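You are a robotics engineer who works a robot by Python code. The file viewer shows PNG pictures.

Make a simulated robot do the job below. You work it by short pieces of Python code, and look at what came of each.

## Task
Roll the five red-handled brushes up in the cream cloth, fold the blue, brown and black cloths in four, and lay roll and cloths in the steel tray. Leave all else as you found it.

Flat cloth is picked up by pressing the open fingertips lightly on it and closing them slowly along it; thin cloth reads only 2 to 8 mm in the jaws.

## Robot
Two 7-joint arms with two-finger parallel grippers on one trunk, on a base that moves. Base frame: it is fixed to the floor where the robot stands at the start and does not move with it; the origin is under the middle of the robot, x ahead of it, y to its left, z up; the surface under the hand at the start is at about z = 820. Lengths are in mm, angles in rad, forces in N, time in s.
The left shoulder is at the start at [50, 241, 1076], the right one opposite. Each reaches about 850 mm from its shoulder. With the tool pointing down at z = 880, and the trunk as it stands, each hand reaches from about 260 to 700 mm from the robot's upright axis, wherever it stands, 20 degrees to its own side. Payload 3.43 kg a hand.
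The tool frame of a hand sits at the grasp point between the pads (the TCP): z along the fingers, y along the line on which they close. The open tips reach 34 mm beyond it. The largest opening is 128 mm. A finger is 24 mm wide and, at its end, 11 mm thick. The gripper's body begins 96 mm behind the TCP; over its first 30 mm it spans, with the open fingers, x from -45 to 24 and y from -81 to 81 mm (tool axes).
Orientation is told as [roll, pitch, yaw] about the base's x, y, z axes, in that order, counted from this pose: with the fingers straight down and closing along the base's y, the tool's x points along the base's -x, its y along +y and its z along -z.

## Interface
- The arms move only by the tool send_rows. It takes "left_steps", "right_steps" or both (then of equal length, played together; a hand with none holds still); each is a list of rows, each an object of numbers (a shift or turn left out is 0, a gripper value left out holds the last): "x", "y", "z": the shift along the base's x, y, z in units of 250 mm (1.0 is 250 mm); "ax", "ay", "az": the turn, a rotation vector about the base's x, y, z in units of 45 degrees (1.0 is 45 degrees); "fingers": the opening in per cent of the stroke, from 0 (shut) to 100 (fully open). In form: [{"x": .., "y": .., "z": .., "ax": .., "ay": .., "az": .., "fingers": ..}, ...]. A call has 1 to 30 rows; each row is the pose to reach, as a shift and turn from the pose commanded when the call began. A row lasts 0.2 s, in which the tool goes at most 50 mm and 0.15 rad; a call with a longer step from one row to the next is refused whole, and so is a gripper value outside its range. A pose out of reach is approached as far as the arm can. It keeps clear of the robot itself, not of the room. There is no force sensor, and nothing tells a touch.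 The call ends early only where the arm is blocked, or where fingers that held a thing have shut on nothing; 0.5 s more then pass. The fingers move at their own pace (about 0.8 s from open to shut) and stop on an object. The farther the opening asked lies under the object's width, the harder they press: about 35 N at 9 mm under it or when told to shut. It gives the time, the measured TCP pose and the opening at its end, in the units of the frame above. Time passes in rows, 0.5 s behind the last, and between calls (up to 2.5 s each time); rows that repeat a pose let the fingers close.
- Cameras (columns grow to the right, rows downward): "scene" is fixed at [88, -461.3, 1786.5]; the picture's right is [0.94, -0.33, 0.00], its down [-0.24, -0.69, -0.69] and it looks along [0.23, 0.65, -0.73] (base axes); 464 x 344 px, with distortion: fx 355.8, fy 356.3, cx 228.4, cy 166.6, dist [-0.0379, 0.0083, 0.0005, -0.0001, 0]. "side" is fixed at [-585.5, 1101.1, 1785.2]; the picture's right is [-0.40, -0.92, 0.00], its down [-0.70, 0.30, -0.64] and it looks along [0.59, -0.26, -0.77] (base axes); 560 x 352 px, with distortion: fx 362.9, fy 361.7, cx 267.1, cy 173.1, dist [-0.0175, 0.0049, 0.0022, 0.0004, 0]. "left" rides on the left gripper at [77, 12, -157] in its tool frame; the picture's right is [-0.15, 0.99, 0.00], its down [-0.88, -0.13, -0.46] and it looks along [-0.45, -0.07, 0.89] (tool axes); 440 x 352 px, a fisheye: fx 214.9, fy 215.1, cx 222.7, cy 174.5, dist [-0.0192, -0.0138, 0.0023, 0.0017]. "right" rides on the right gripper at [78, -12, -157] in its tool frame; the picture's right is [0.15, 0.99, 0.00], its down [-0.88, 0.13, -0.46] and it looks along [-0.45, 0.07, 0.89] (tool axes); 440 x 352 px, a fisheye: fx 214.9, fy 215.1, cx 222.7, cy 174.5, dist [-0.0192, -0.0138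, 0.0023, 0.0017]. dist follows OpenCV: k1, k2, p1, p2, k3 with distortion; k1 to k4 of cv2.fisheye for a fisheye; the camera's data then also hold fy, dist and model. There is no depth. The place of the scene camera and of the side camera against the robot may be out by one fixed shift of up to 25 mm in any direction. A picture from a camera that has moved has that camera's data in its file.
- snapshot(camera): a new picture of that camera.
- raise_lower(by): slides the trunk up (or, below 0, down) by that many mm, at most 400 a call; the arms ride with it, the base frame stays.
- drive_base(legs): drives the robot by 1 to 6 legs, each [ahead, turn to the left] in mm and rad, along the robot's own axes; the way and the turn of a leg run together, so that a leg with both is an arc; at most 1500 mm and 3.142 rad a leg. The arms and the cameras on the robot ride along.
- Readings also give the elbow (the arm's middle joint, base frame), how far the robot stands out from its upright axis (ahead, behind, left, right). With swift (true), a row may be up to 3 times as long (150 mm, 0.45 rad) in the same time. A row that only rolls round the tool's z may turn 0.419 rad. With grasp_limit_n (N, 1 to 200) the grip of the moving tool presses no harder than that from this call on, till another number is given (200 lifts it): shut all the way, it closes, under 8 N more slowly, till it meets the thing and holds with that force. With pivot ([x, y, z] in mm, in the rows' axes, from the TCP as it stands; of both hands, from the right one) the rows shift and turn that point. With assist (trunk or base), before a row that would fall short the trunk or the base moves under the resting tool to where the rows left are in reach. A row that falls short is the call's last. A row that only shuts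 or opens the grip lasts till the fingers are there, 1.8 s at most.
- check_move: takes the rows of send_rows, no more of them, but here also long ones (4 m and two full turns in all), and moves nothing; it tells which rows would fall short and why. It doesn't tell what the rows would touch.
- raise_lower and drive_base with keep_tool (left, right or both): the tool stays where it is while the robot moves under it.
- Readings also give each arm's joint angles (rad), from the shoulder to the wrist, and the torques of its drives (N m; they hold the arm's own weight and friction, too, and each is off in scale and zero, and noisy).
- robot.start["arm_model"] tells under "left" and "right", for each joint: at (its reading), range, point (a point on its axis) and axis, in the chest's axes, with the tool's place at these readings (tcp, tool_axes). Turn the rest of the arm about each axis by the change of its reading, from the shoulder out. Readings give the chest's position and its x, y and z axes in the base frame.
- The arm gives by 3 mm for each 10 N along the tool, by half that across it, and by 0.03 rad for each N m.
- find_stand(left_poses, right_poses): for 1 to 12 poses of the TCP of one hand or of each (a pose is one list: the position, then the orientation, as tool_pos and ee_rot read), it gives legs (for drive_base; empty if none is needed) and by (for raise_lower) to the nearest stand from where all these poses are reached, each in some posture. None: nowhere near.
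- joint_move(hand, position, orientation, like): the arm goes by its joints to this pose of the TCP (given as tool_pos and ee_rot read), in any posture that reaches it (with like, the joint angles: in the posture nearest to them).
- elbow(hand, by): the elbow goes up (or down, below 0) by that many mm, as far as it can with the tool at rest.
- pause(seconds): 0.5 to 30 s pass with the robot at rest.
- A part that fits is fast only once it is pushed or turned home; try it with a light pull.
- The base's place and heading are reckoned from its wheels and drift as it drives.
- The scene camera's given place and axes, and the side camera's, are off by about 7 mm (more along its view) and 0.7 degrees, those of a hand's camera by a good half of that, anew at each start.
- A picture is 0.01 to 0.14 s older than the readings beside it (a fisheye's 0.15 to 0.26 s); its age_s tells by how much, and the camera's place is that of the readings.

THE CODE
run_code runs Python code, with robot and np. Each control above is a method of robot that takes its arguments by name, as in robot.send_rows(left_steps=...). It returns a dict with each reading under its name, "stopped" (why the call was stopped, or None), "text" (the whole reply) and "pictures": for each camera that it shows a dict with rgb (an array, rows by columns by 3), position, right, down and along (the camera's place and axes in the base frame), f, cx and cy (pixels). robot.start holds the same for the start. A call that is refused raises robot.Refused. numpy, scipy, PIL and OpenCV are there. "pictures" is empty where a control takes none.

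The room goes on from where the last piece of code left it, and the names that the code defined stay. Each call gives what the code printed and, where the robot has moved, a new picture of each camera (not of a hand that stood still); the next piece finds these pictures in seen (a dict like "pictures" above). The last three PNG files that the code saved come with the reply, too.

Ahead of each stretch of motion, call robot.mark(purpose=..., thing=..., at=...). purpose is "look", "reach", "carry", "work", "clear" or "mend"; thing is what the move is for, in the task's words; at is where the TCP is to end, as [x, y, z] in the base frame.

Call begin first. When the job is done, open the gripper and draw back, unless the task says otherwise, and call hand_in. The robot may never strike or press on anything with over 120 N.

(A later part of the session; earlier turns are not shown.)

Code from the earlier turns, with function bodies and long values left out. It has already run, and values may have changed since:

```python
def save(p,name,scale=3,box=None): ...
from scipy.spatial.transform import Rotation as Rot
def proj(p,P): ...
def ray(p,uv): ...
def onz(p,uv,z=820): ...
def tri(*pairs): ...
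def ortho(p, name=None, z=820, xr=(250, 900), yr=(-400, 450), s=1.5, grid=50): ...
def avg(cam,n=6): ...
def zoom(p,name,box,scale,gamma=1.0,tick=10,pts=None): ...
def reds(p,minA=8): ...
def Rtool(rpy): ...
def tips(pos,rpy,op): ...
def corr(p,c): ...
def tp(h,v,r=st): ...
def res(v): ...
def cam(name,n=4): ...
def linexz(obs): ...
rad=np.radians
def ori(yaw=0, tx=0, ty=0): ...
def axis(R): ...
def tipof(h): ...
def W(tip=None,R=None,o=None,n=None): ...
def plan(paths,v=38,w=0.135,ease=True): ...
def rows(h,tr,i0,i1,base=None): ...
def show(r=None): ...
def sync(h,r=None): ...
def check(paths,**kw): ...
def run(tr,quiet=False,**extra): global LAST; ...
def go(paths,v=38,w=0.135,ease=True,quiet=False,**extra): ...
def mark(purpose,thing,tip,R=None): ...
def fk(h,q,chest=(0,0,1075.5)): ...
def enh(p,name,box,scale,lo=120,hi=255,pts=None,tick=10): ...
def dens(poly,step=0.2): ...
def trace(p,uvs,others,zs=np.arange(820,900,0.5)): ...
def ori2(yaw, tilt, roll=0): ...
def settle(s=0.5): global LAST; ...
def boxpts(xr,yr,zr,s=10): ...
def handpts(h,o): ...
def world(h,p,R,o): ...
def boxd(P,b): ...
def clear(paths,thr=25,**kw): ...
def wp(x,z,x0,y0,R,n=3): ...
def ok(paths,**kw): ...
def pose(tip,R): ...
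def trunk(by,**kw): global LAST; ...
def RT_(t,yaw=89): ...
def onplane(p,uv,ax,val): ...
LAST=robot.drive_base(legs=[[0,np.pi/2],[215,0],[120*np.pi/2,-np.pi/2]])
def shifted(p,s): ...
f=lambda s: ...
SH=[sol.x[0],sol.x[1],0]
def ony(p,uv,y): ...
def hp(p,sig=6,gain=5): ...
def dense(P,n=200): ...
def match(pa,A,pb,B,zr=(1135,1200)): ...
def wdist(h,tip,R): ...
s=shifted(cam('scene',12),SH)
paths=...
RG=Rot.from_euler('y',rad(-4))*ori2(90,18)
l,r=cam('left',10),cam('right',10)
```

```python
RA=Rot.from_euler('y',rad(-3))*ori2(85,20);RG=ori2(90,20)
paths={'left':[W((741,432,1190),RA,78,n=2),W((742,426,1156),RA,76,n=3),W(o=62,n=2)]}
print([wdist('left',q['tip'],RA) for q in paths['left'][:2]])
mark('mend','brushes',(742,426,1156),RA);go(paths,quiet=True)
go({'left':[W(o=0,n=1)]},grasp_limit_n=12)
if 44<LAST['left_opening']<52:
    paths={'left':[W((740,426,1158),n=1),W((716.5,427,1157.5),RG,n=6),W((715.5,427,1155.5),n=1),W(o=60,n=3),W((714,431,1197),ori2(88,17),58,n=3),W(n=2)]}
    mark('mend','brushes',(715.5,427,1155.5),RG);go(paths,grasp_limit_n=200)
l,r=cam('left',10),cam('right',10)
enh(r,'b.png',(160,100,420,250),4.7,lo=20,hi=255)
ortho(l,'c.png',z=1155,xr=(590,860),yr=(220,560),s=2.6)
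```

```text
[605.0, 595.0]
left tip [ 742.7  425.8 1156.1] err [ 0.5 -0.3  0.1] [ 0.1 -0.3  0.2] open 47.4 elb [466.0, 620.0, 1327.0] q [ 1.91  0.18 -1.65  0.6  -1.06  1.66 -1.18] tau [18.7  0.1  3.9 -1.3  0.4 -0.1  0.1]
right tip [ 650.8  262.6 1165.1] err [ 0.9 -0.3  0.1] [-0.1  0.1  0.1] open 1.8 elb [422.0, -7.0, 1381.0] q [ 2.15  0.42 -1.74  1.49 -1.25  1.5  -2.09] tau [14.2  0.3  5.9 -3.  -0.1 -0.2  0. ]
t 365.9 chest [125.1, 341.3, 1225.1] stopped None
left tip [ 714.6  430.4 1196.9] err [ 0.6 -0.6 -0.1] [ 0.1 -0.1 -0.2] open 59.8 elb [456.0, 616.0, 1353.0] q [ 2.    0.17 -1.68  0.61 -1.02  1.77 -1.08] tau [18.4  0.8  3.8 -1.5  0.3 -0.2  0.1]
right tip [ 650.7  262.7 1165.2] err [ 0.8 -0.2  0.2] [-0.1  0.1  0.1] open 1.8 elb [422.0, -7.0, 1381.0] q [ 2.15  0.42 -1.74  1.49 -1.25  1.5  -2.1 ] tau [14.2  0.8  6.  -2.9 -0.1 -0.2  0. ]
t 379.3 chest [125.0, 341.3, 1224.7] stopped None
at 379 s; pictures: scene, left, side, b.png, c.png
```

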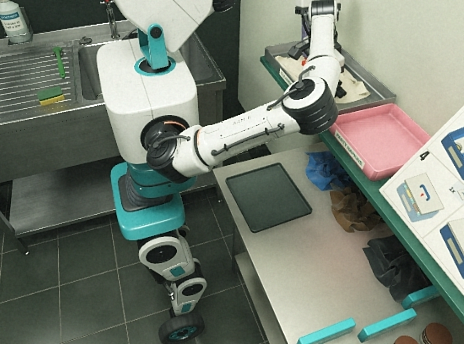

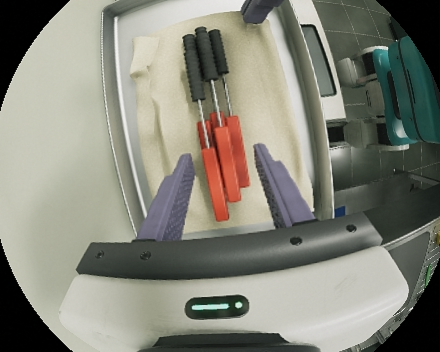

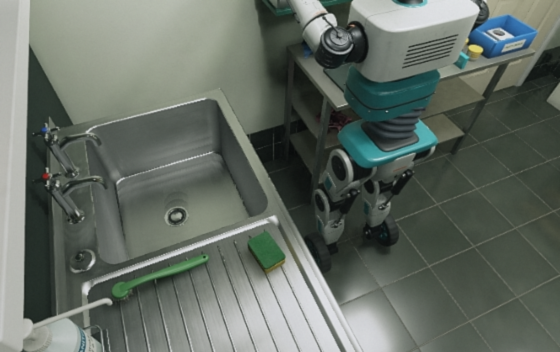

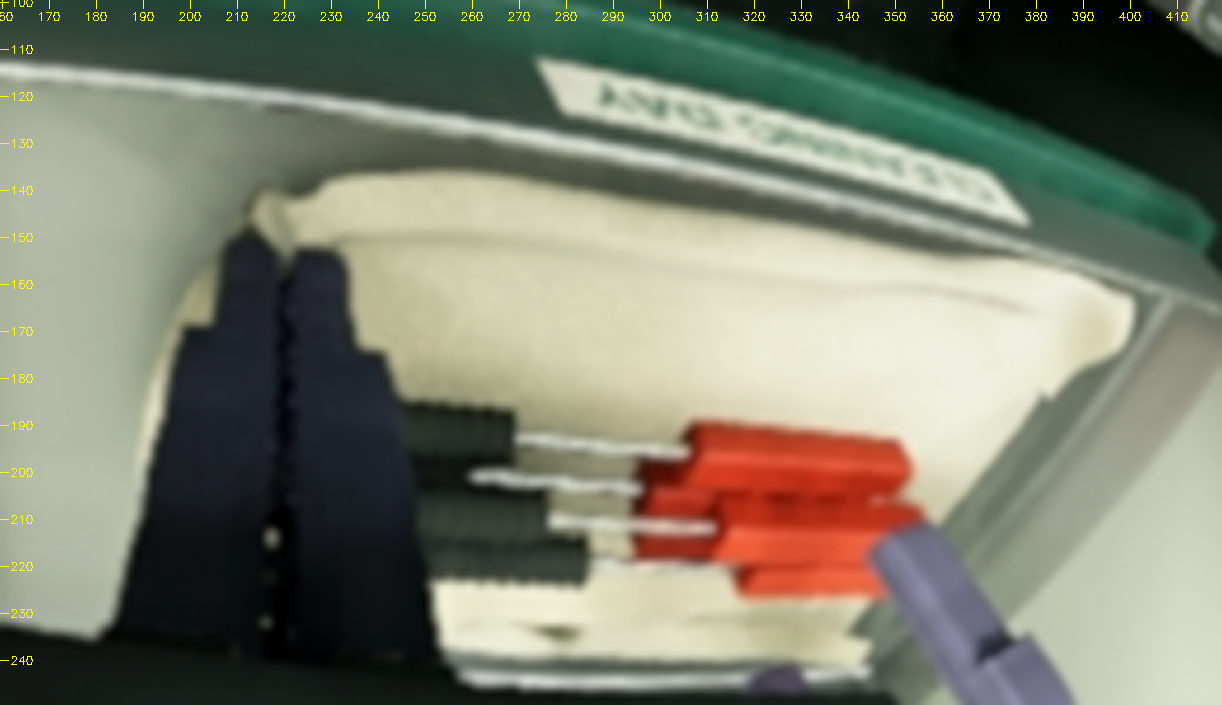

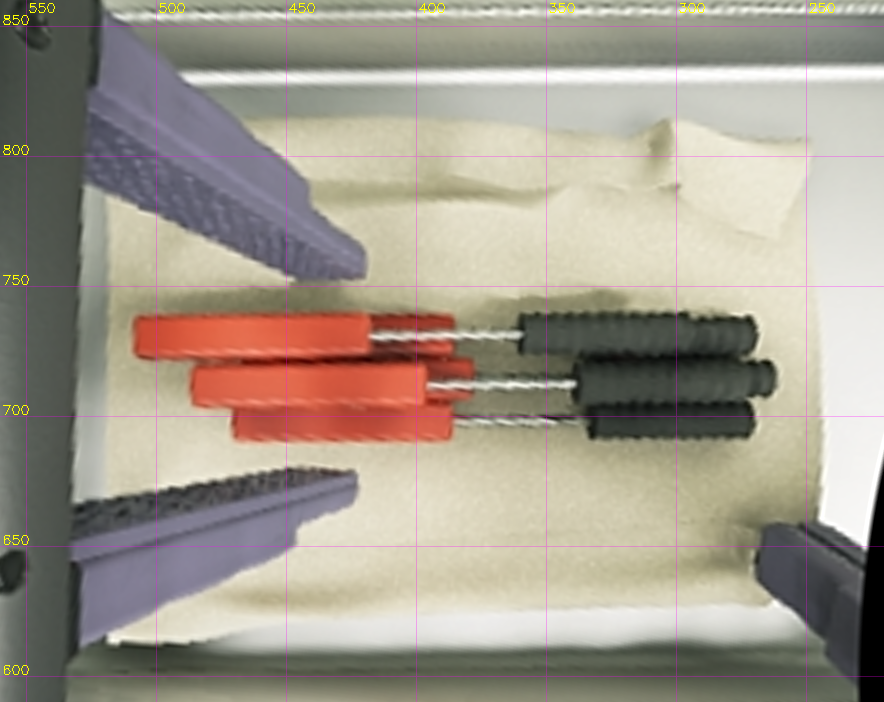

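```python
RL=ori(0,0,-3)
paths={'left':[W((719,431,1185),RG,50,n=2),W((719,431,1169),n=2),W((705.5,431,1169),n=5),W((708,433,1172),n=1),W((708,440,1198),ori2(86,16),n=2),W((675,485,1205),ori2(45,6),42),W((648,505,1188),RL,36),W(n=3)],
       'right':[W(),W(),W(),W(),W(),W((654,263,1166),ori(0,2,-11)),W((656,263,1167),ori(0,0,-7)),W()]}
clear(paths);mark('mend','inner flap of the cream cloth',(648,505,1157),RL);go(paths)
l,r=cam('left',16),cam('right',16)
enh(l,'a.png',(60,90,300,245),5,lo=20,hi=255)
zoom(hp(l),'b.png',(170,105,270,185),10,tick=10,pts=[[636,487,1157],[660,487,1157],[636,523,1157],[660,523,1157]])
zoom(hp(r),'c.png',(320,135,420,215),10,tick=10,pts=[[636,487,1157],[660,487,1157],[636,523,1157],[660,523,1157]])
```

```text
clearance {'hands': (70.8, 20), 'left-shelf': (21.9, 8), 'left-tray': (0.0, 2), 'right-shelf': (18.2, 11), 'right-tray': (0.0, 0)} of 27
left tip [ 648.7  505.1 1187.5] err [ 0.8  0.2 -0.5] [-0.2  0.1 -0.1] open 35.8 elb [428.0, 701.0, 1360.0] q [ 2.06  0.45 -1.62  1.23 -1.24  1.84 -2.33] tau [15.8 -1.2  5.4 -2.4  0.   0.   0.1]
right tip [ 656.2  262.6 1166.9] err [ 0.  -0.4 -0.1] [ 0.  -0.2  0.2] open 1.8 elb [437.0, 33.0, 1379.0] q [ 2.12  0.28 -1.75  1.24 -1.18  1.65 -2.21] tau [15.2  1.4  5.5 -2.7 -0.  -0.   0. ]
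t 384.8 chest [125.0, 341.3, 1225.0] stopped None
at 385 s; pictures: scene, right, left, side, a.png, b.png, c.png
```

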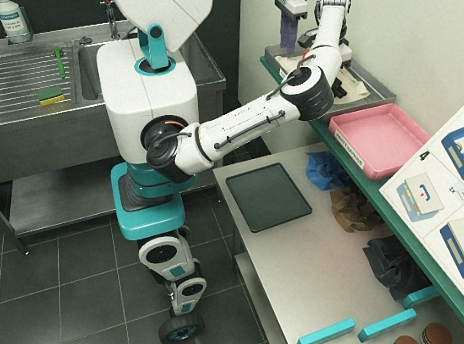

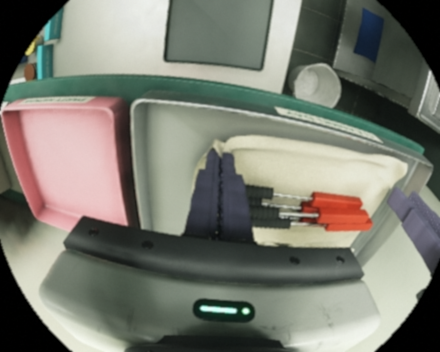

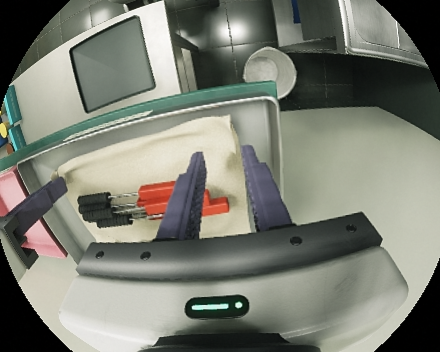

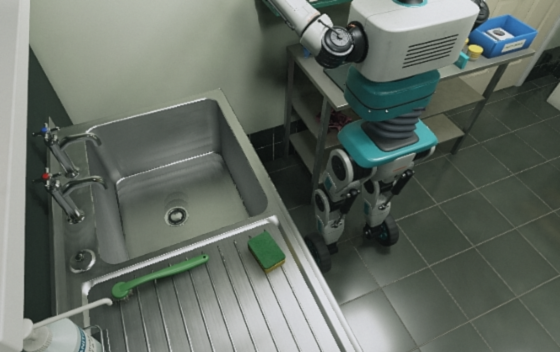

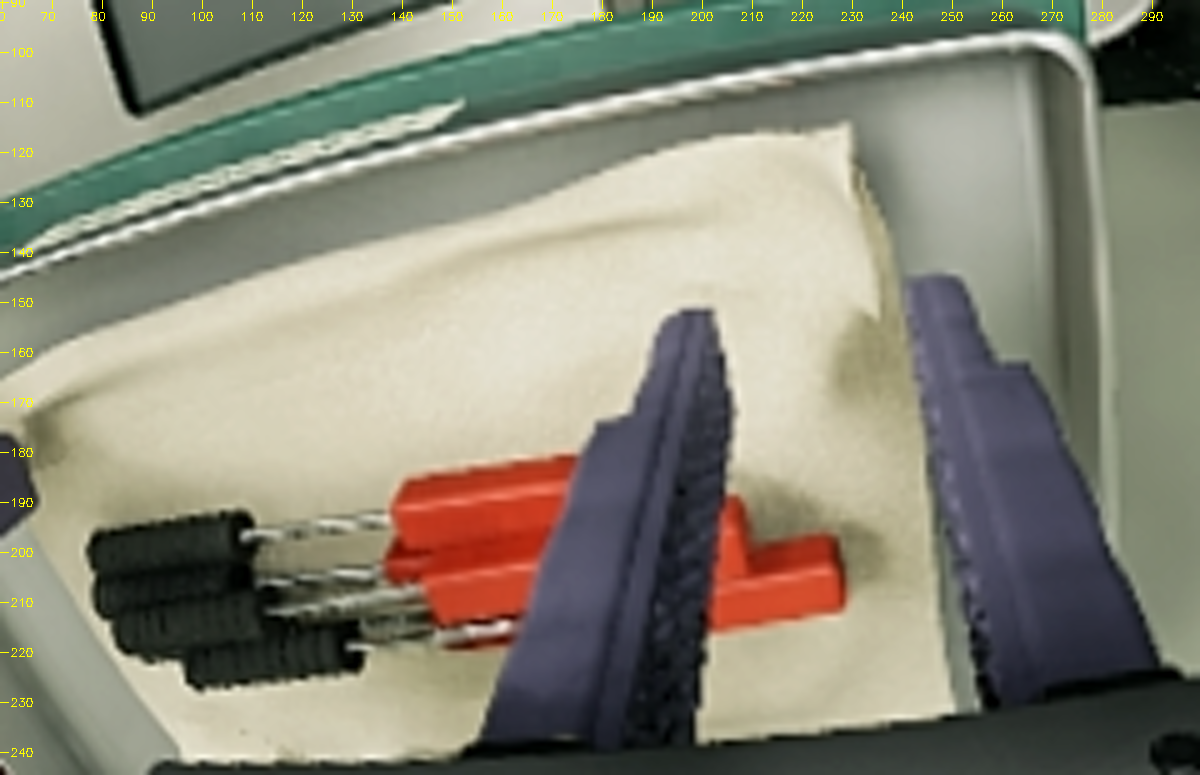

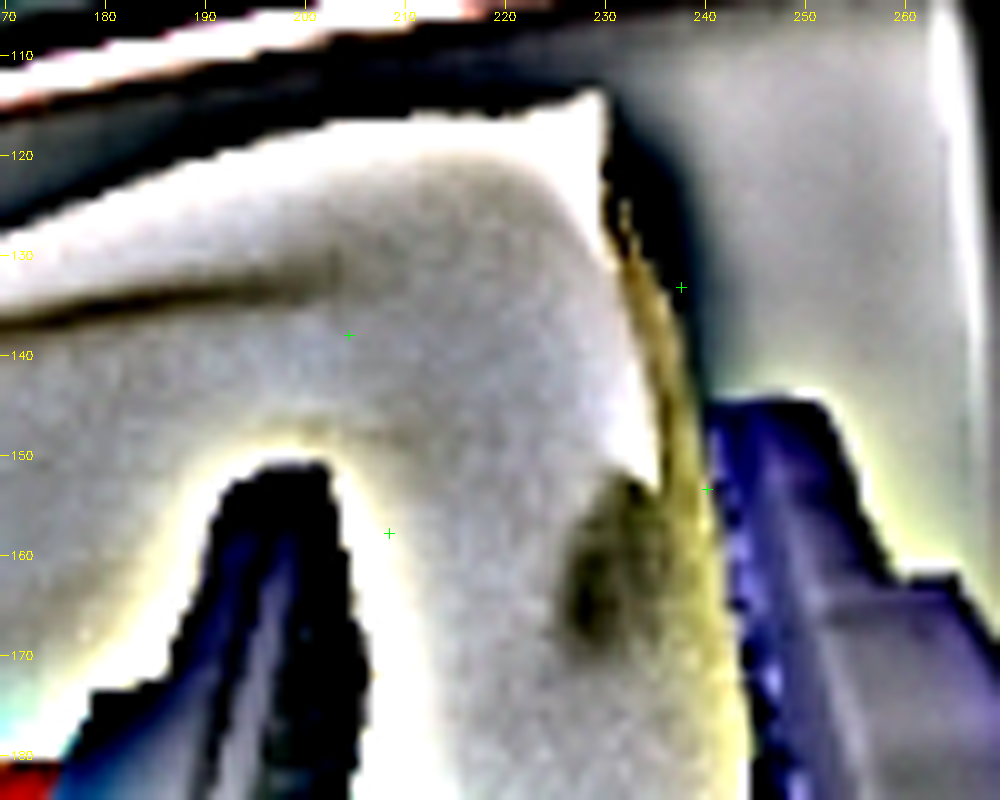

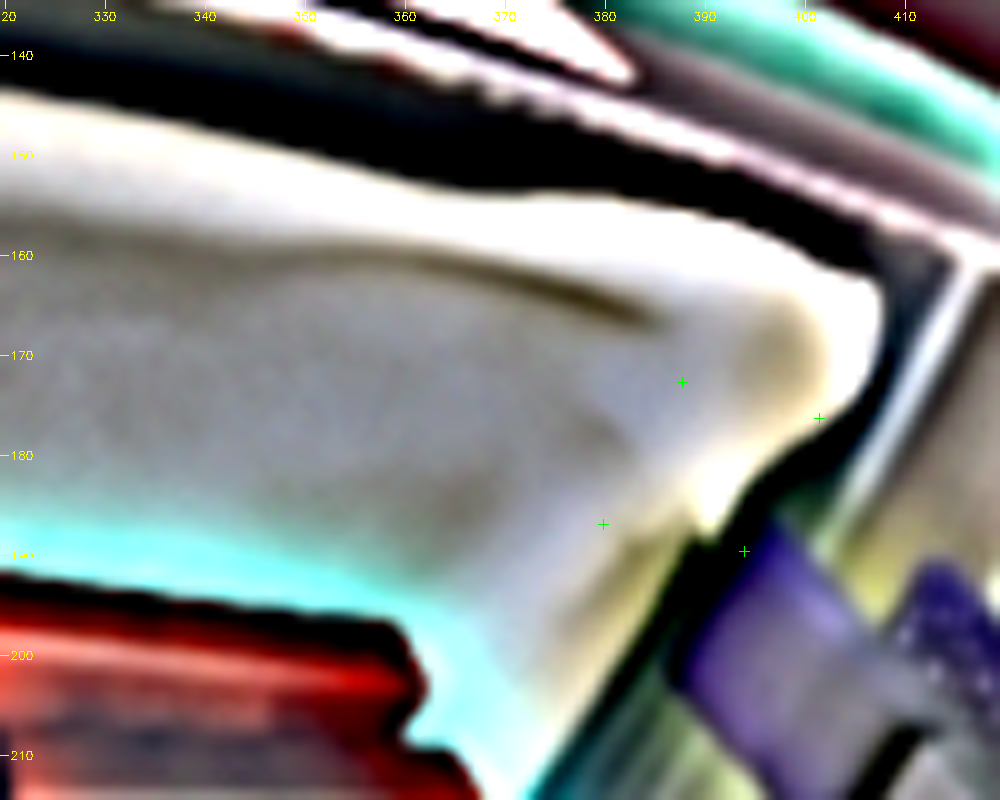

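```python
print('corner',tri((l,(235,153.5)),(r,(390.5,188))),'fold',tri((l,(229.5,114)),(r,(407,163))))
match(l,[(230,120),(230.5,130),(233,138),(235,146)],r,[(407,163),(408,167),(406,173),(401,177),(396,181),(393,185),(390.5,188)])
print('joints',tri((l,(137.5,193)),(r,(312,200))),'bases',tri((l,(109,197)),(r,(274,194))))
print(onz(l,(137.5,193),1154).round(0),onz(l,(109,197),1154).round(0),onz(l,(112,212),1170).round(0),onz(l,(129,219),1170).round(0),onz(l,(144,208),1170).round(0),onz(l,(227,204),1174).round(0))
enh(r,'b.png',(200,110,420,250),5.5,lo=20,hi=255)
```

```text
corner (array([ 660.7,  517.2, 1153.4]), [0.2, 0.2]) fold (array([ 613.3,  517.4, 1158.5]), [0.0, 0.0])
(230, 120) [ 618.1  517.  1164.5] miss 0.1 zrange 1163.5 1165.0
(230.5, 130) [ 628.8  516.  1164.5] miss 0.1 zrange 1163.5 1165.5
(233, 138) [ 640.1  517.4 1158.5] miss 0.0 zrange 1157.5 1159.5
(235, 146) [ 651.3  518.4 1154.5] miss 0.1 zrange 1153.5 1155.5
joints (array([ 695. ,  384.9, 1156.5]), [0.5, 0.5]) bases (array([ 697. ,  334.4, 1153. ]), [0.5, 0.5])
[ 696.  384. 1154.] [ 697.  335. 1154.] [ 712.  341. 1170.] [ 726.  363. 1170.] [ 710.  393. 1170.] [ 714.  500. 1174.]
at 385 s; pictures: b.png
```

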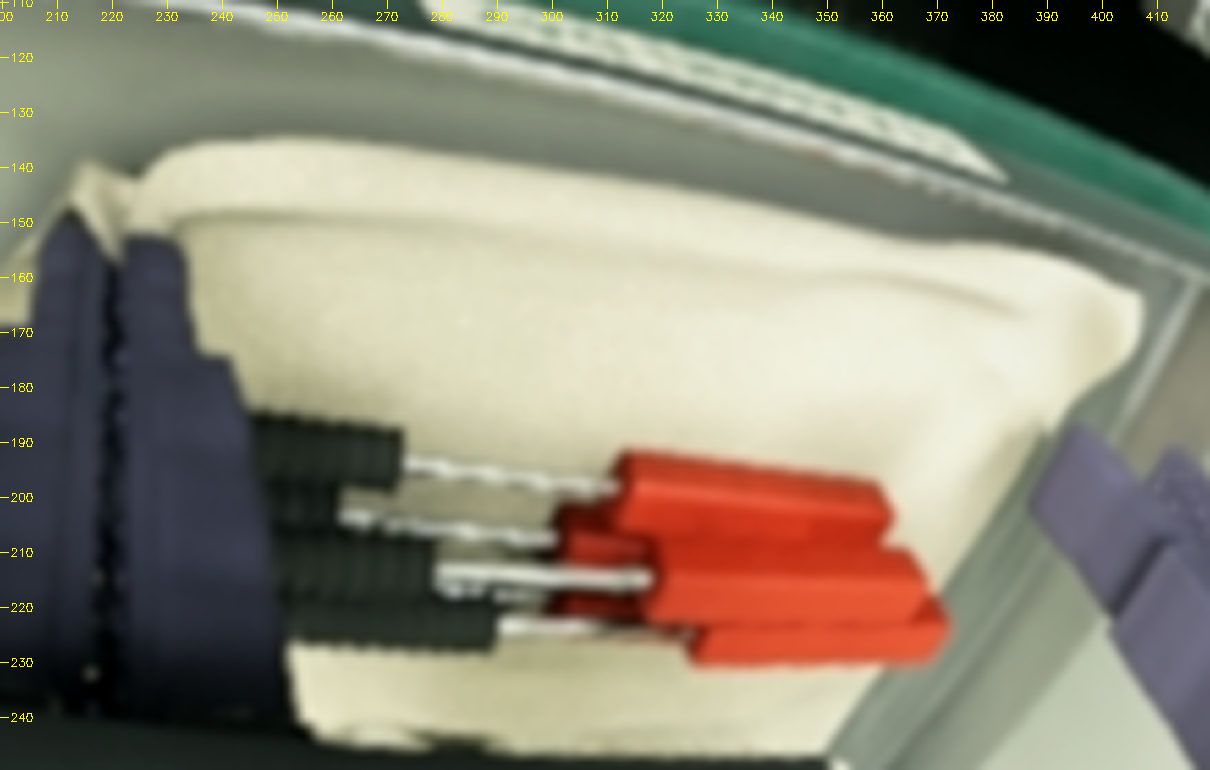

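```python
paths={'left':[W((651.5,505,1151),RL,34,n=4),W((651.5,503,1151),o=0,n=6),W(n=1)]}
mark('mend','inner flap of the cream cloth',(651.5,504,1151),RL);go(paths)
def EW(x,y,z,t,**k): return W((x+12*np.cos(rad(t)),y,z+12*np.sin(rad(t))),ori(0,0,-t),**k)
if 0.8<LAST['left_opening']<2.9 or 6<LAST['left_opening']<9.5:
    paths={'left':[EW(643,502,1185,9,n=2),EW(662,501,1222,19,n=2),EW(695,501,1232,28,n=2),W(n=2)],
           'right':[EW(648,264,1184,12,n=2),EW(667,265,1210,20,n=2),EW(696,265,1218,28,n=2),W(n=2)]}
    mark('mend','inner flap of the cream cloth',(760,501,1195),ori(0,0,-28));go(paths)
l,r=cam('left',10),cam('right',10)
enh(l,'a.png',(30,70,300,230),4.4,lo=20,hi=255)
enh(r,'b.png',(160,60,430,230),4.5,lo=20,hi=255)
s=shifted(cam('scene',12),SH);zoom(s,'c.png',(290,40,385,112),11,gamma=0.9,tick=5)
```

```text
left tip [ 651.8  502.8 1150.8] err [ 0.4 -0.1 -0.2] [-0.2  0.1 -0. ] open 1.6 elb [431.0, 709.0, 1347.0] q [ 2.02  0.48 -1.65  1.31 -1.25  1.76 -2.3 ] tau [16.1 -1.1  5.7 -2.1  0.  -0.   0.1]
right tip [ 656.2  262.6 1167. ] err [ 0.  -0.4 -0. ] [ 0.  -0.2  0.2] open 1.8 elb [437.0, 33.0, 1379.0] q [ 2.12  0.28 -1.75  1.24 -1.18  1.65 -2.21] tau [15.2  0.9  5.5 -2.9 -0.  -0.   0. ]
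t 388.3 chest [125.0, 341.3, 1225.5] stopped None
left tip [ 706.1  501.3 1237.4] err [ 0.5  0.3 -0.3] [-0.1 -0.1  0.1] open 1.6 elb [406.0, 726.0, 1376.0] q [ 2.15  0.54 -1.61  1.45 -1.5   1.59 -2.23] tau [15.5 -1.6  6.1 -2.7 -0.3 -0.2  0. ]
right tip [ 707.3  264.2 1223.9] err [ 0.6 -0.8  0.2] [ 0.  -0.2  0.1] open 1.8 elb [415.0, 18.0, 1406.0] q [ 2.23  0.33 -1.77  1.38 -1.39  1.46 -2.12] tau [14.4  1.2  5.5 -3.4 -0.3 -0.2 -0. ]
t 390.0 chest [125.0, 341.4, 1225.7] stopped None
at 390 s; pictures: scene, right, left, side, a.png, b.png, c.png
```

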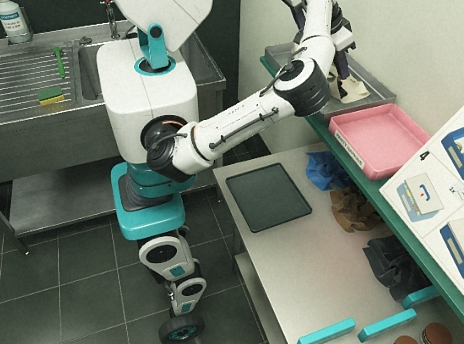

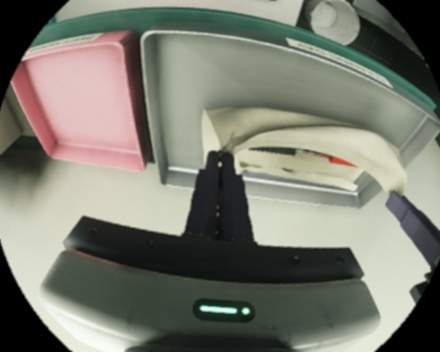

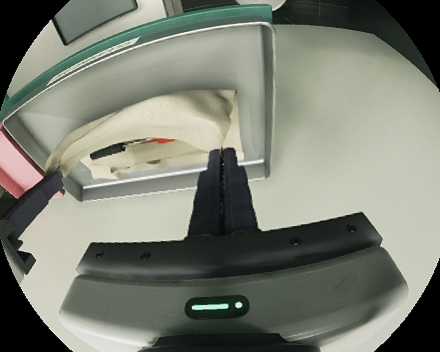

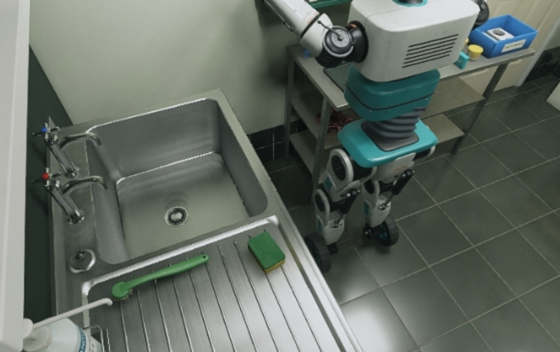

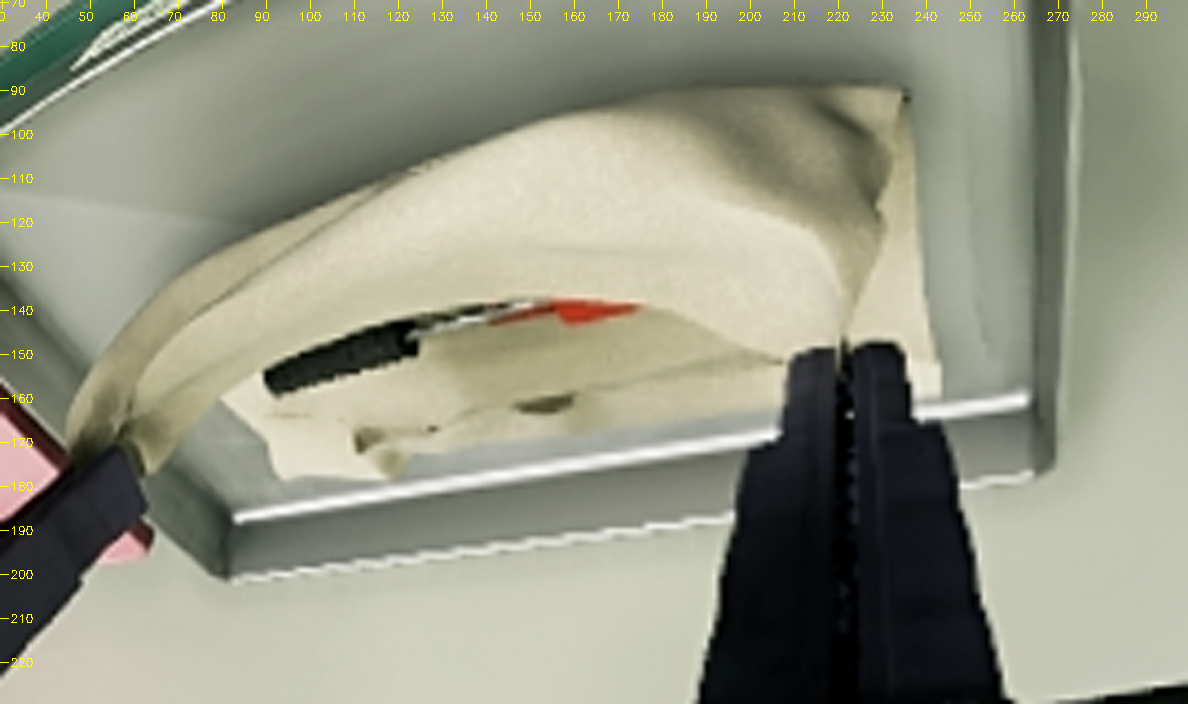

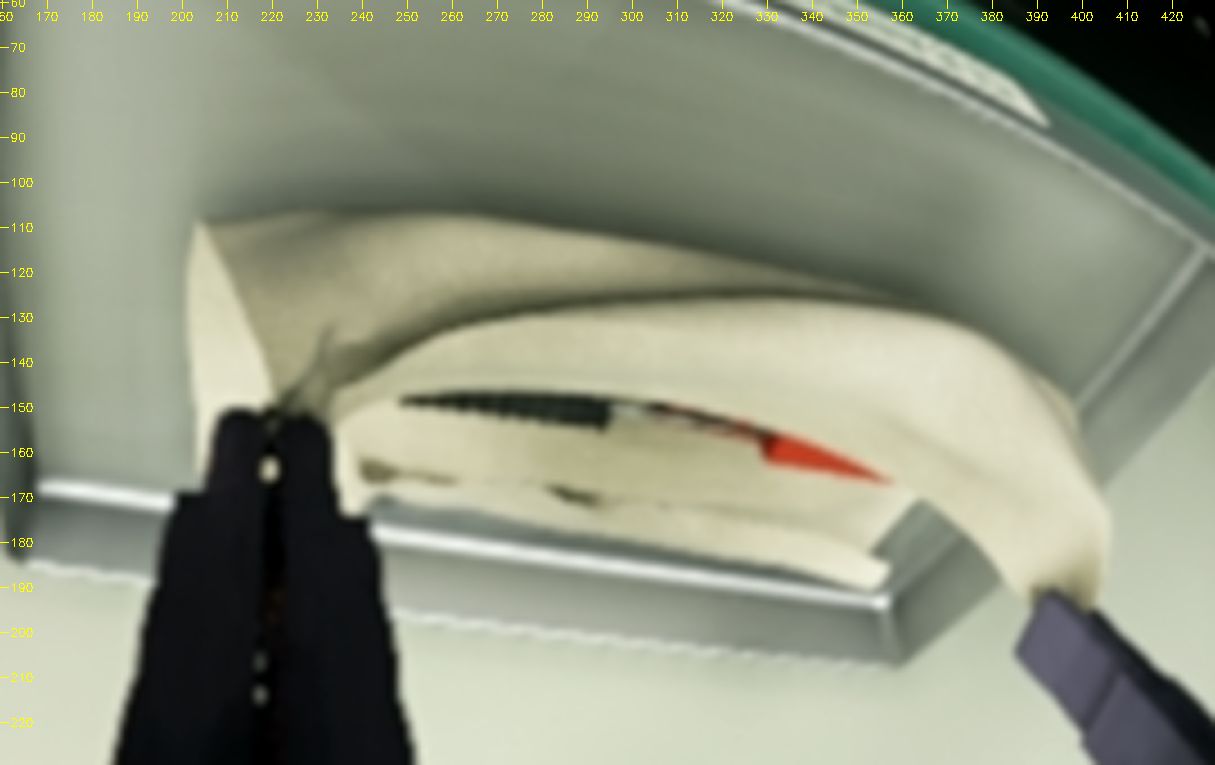

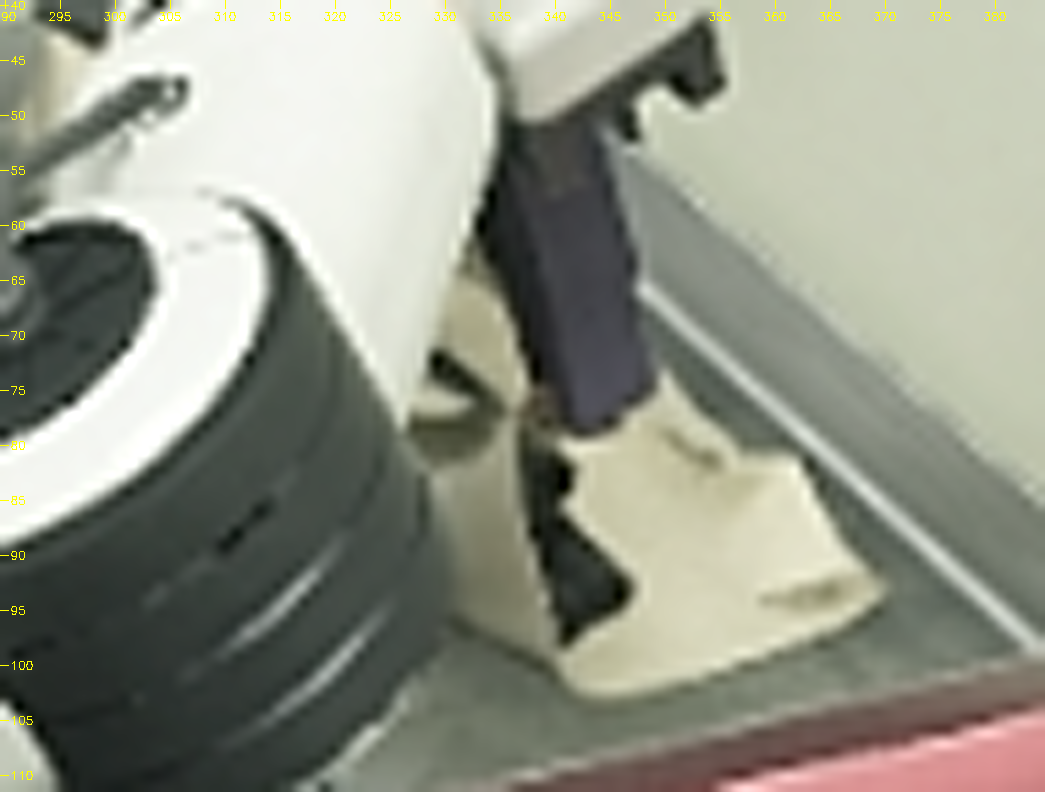

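```python
match(l,[(70,169),(80,160),(90,153.5),(105,147),(120,142),(140,138),(160,137.5),(175,139),(190,146),(200,150)],r,[(233,152),(240,150),(250,148),(275,146.5),(300,148),(320,152),(340,159),(358,167),(365,171),(378,181),(388,193)],zr=(1150,1250))
print('folds',onz(r,(204,108.5),1148).round(0),onz(l,(236,90),1150).round(0))
print('5 base',tri((l,(123.5,147)),(r,(294.5,152))),'5 tip',onz(l,(90,157),1170).round(0))
```

```text
(70, 169) [ 717.8  278.9 1203. ] miss 2.6 zrange 1202.0 1203.5
(80, 160) [ 716.6  296.6 1191. ] miss 0.2 zrange 1190.0 1192.0
(90, 153.5) [ 711.4  319.8 1188.5] miss 0.1 zrange 1187.0 1189.5
(105, 147) [ 710.5  346.2 1184. ] miss 0.2 zrange 1181.0 1234.0
(120, 142) [ 695.4  383.2 1198.5] miss 0.0 zrange 1180.0 1205.0
(140, 138) [ 718.8  394.8 1172.5] miss 0.3 zrange 1163.5 1180.5
(160, 137.5) [ 712.1  427.7 1186.5] miss 0.1 zrange 1182.5 1191.5
(175, 139) [ 705.3  450.1 1201. ] miss 0.1 zrange 1198.5 1204.0
(190, 146) [ 700.   469.2 1220.5] miss 0.2 zrange 1219.5 1222.0
(200, 150) [ 702.2  479.1 1226. ] miss 0.2 zrange 1224.5 1227.0
folds [ 705.  239. 1148.] [ 688.  525. 1150.]
5 base (array([ 731. ,  362. , 1169.9]), [0.1, 0.1]) 5 tip [ 736.  295. 1170.]
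at 390 s; pictures: none, as the robot has not moved
```

```python
paths={'left':[EW(700,513,1232,29,n=3),EW(734,513,1220,30,n=3),EW(752,512,1196,28,n=3),W(n=2)],
       'right':[EW(701,256,1214,29,n=3),EW(728,256,1204,30,n=3),EW(743,257,1188,28,n=3),W(n=2)]}
mark('mend','inner flap of the cream cloth',(763,512,1201),ori(0,0,-28));go(paths)
l,r=cam('left',10),cam('right',10)
enh(l,'a.png',(30,70,300,230),4.4,lo=20,hi=255)
enh(r,'b.png',(160,60,430,230),4.5,lo=20,hi=255)
s=shifted(cam('scene',12),SH);zoom(s,'c.png',(290,40,385,112),11,gamma=0.9,tick=5)
```

```text
left tip [ 763.4  511.7 1201.5] err [ 0.7 -0.3 -0.2] [ 0.1 -0.2 -0.1] open 1.6 elb [425.0, 709.0, 1357.0] q [ 2.06  0.48 -1.66  1.28 -1.54  1.48 -2.35] tau [16.7 -0.   5.6 -2.2 -0.5 -0.2  0. ]
right tip [ 754.   256.7 1193.4] err [ 0.4 -0.3 -0.3] [ 0.1 -0.1 -0.2] open 1.8 elb [434.0, 31.0, 1383.0] q [ 2.13  0.29 -1.8   1.24 -1.44  1.4  -2.21] tau [16.   1.5  5.1 -3.  -0.6 -0.1  0. ]
t 392.5 chest [124.9, 341.4, 1225.0] stopped None
at 393 s; pictures: scene, right, left, side, a.png, b.png, c.png
```

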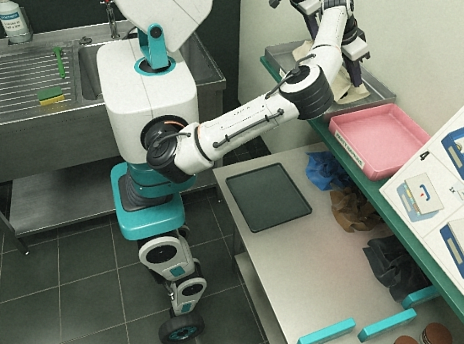

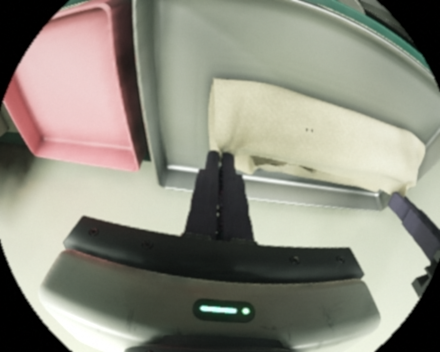

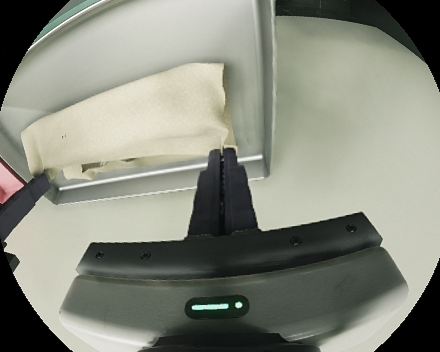

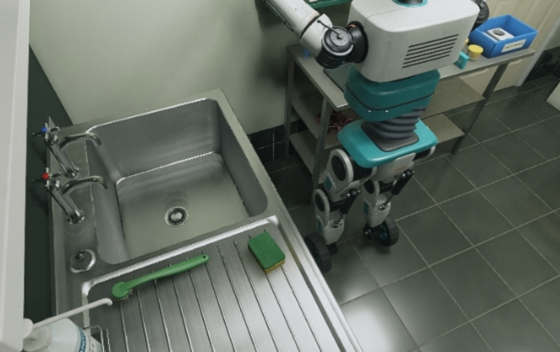

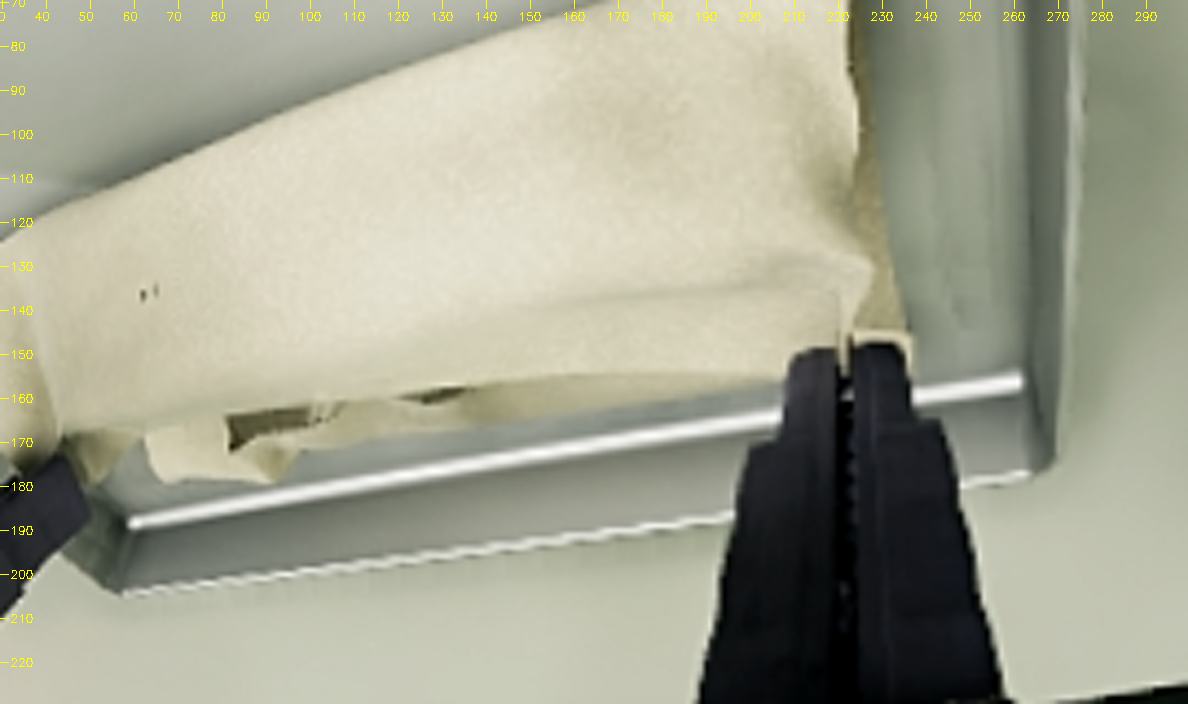

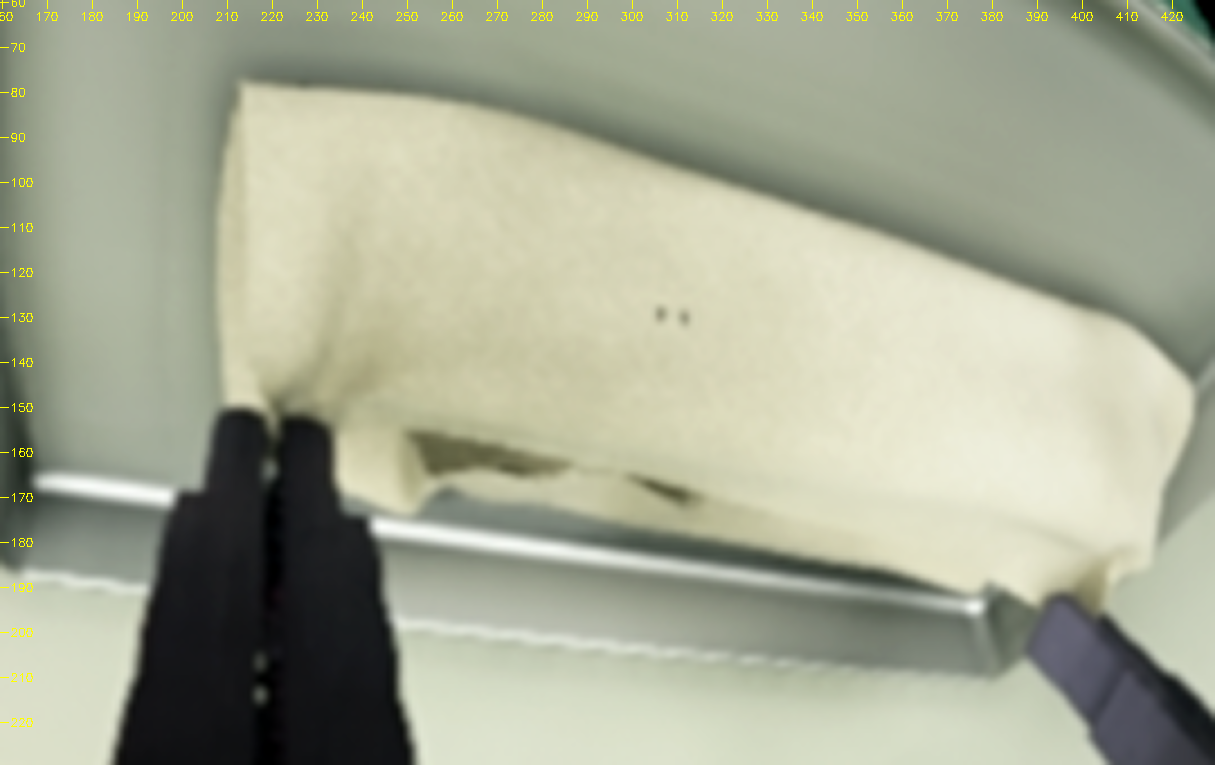

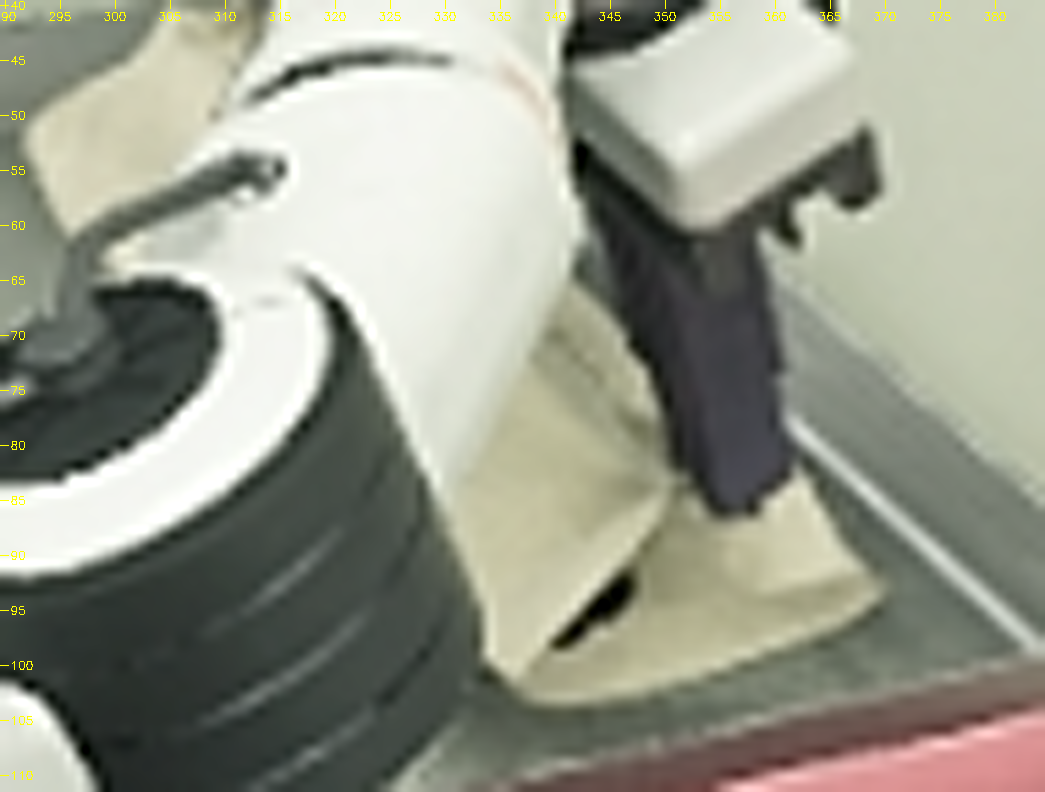

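```python
print('dots',tri((l,(62.5,136.5)),(r,(306,129))),tri((l,(65,135.5)),(r,(311.5,130))))
print('folds',onz(r,(213,77.5),1152).round(0),onz(r,(300,95),1158).round(0),onz(l,(222,63),1158).round(0))
paths={'left':[EW(757,511,1182,22,n=2),EW(755,510,1170,17,n=2),W(o=24,n=3),W((772,508,1205),ori(0,0,-22),30,n=2),W((792,503,1200),ori(0,0,-24),36,n=2),W(n=2)],
       'right':[EW(746,258,1178,23,n=2),EW(746,259,1169,18,n=2),W(o=24,n=3),W((764,262,1203),ori(0,0,-23),30,n=2),W((785,272,1198),ori(0,0,-25),36,n=2),W(n=2)]}
print([wdist(h,q['tip'],q['R']) for h in paths for q in paths[h] if q['tip'] is not None])
mark('mend','outer flap of the cream cloth',(792,503,1200),ori(0,0,-24));go(paths)
l,r=cam('left',14),cam('right',14)
enh(l,'a.png',(50,50,300,210),4.8,lo=60,hi=255)
enh(r,'b.png',(170,50,430,210),4.6,lo=60,hi=255)
s=shifted(cam('scene',12),SH);zoom(s,'c.png',(300,40,385,112),12,gamma=0.9,tick=5)
```

```text
dots (array([ 711.3,  333.6, 1172.9]), [0.4, 0.4]) (array([ 710.6,  339.2, 1173.5]), [0.6, 0.6])
folds [ 688.  239. 1152.] [ 684.  319. 1158.] [ 686.  524. 1158.]
[541.0, 558.0, 552.0, 560.0, 542.0, 562.0, 558.0, 568.0]
left tip [ 792.6  502.9 1199.6] err [ 0.6 -0.1 -0.4] [ 0. -0.  0.] open 35.6 elb [445.0, 663.0, 1354.0] q [ 2.02  0.32 -1.66  0.96 -1.5   1.52 -2.51] tau [18.3  0.2  4.9 -1.6 -0.2 -0.3  0. ]
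right tip [ 785.8  271.2 1198.4] err [ 0.9 -0.8  0.4] [ 0.2  0.1 -0.2] open 35.6 elb [449.0, 83.0, 1371.0] q [ 2.08  0.12 -1.78  0.88 -1.39  1.46 -2.39] tau [17.2  1.8  4.6 -2.4 -0.2 -0.3  0. ]
t 396.0 chest [125.0, 341.2, 1225.0] stopped None
at 396 s; pictures: scene, right, left, side, a.png, b.png, c.png
```

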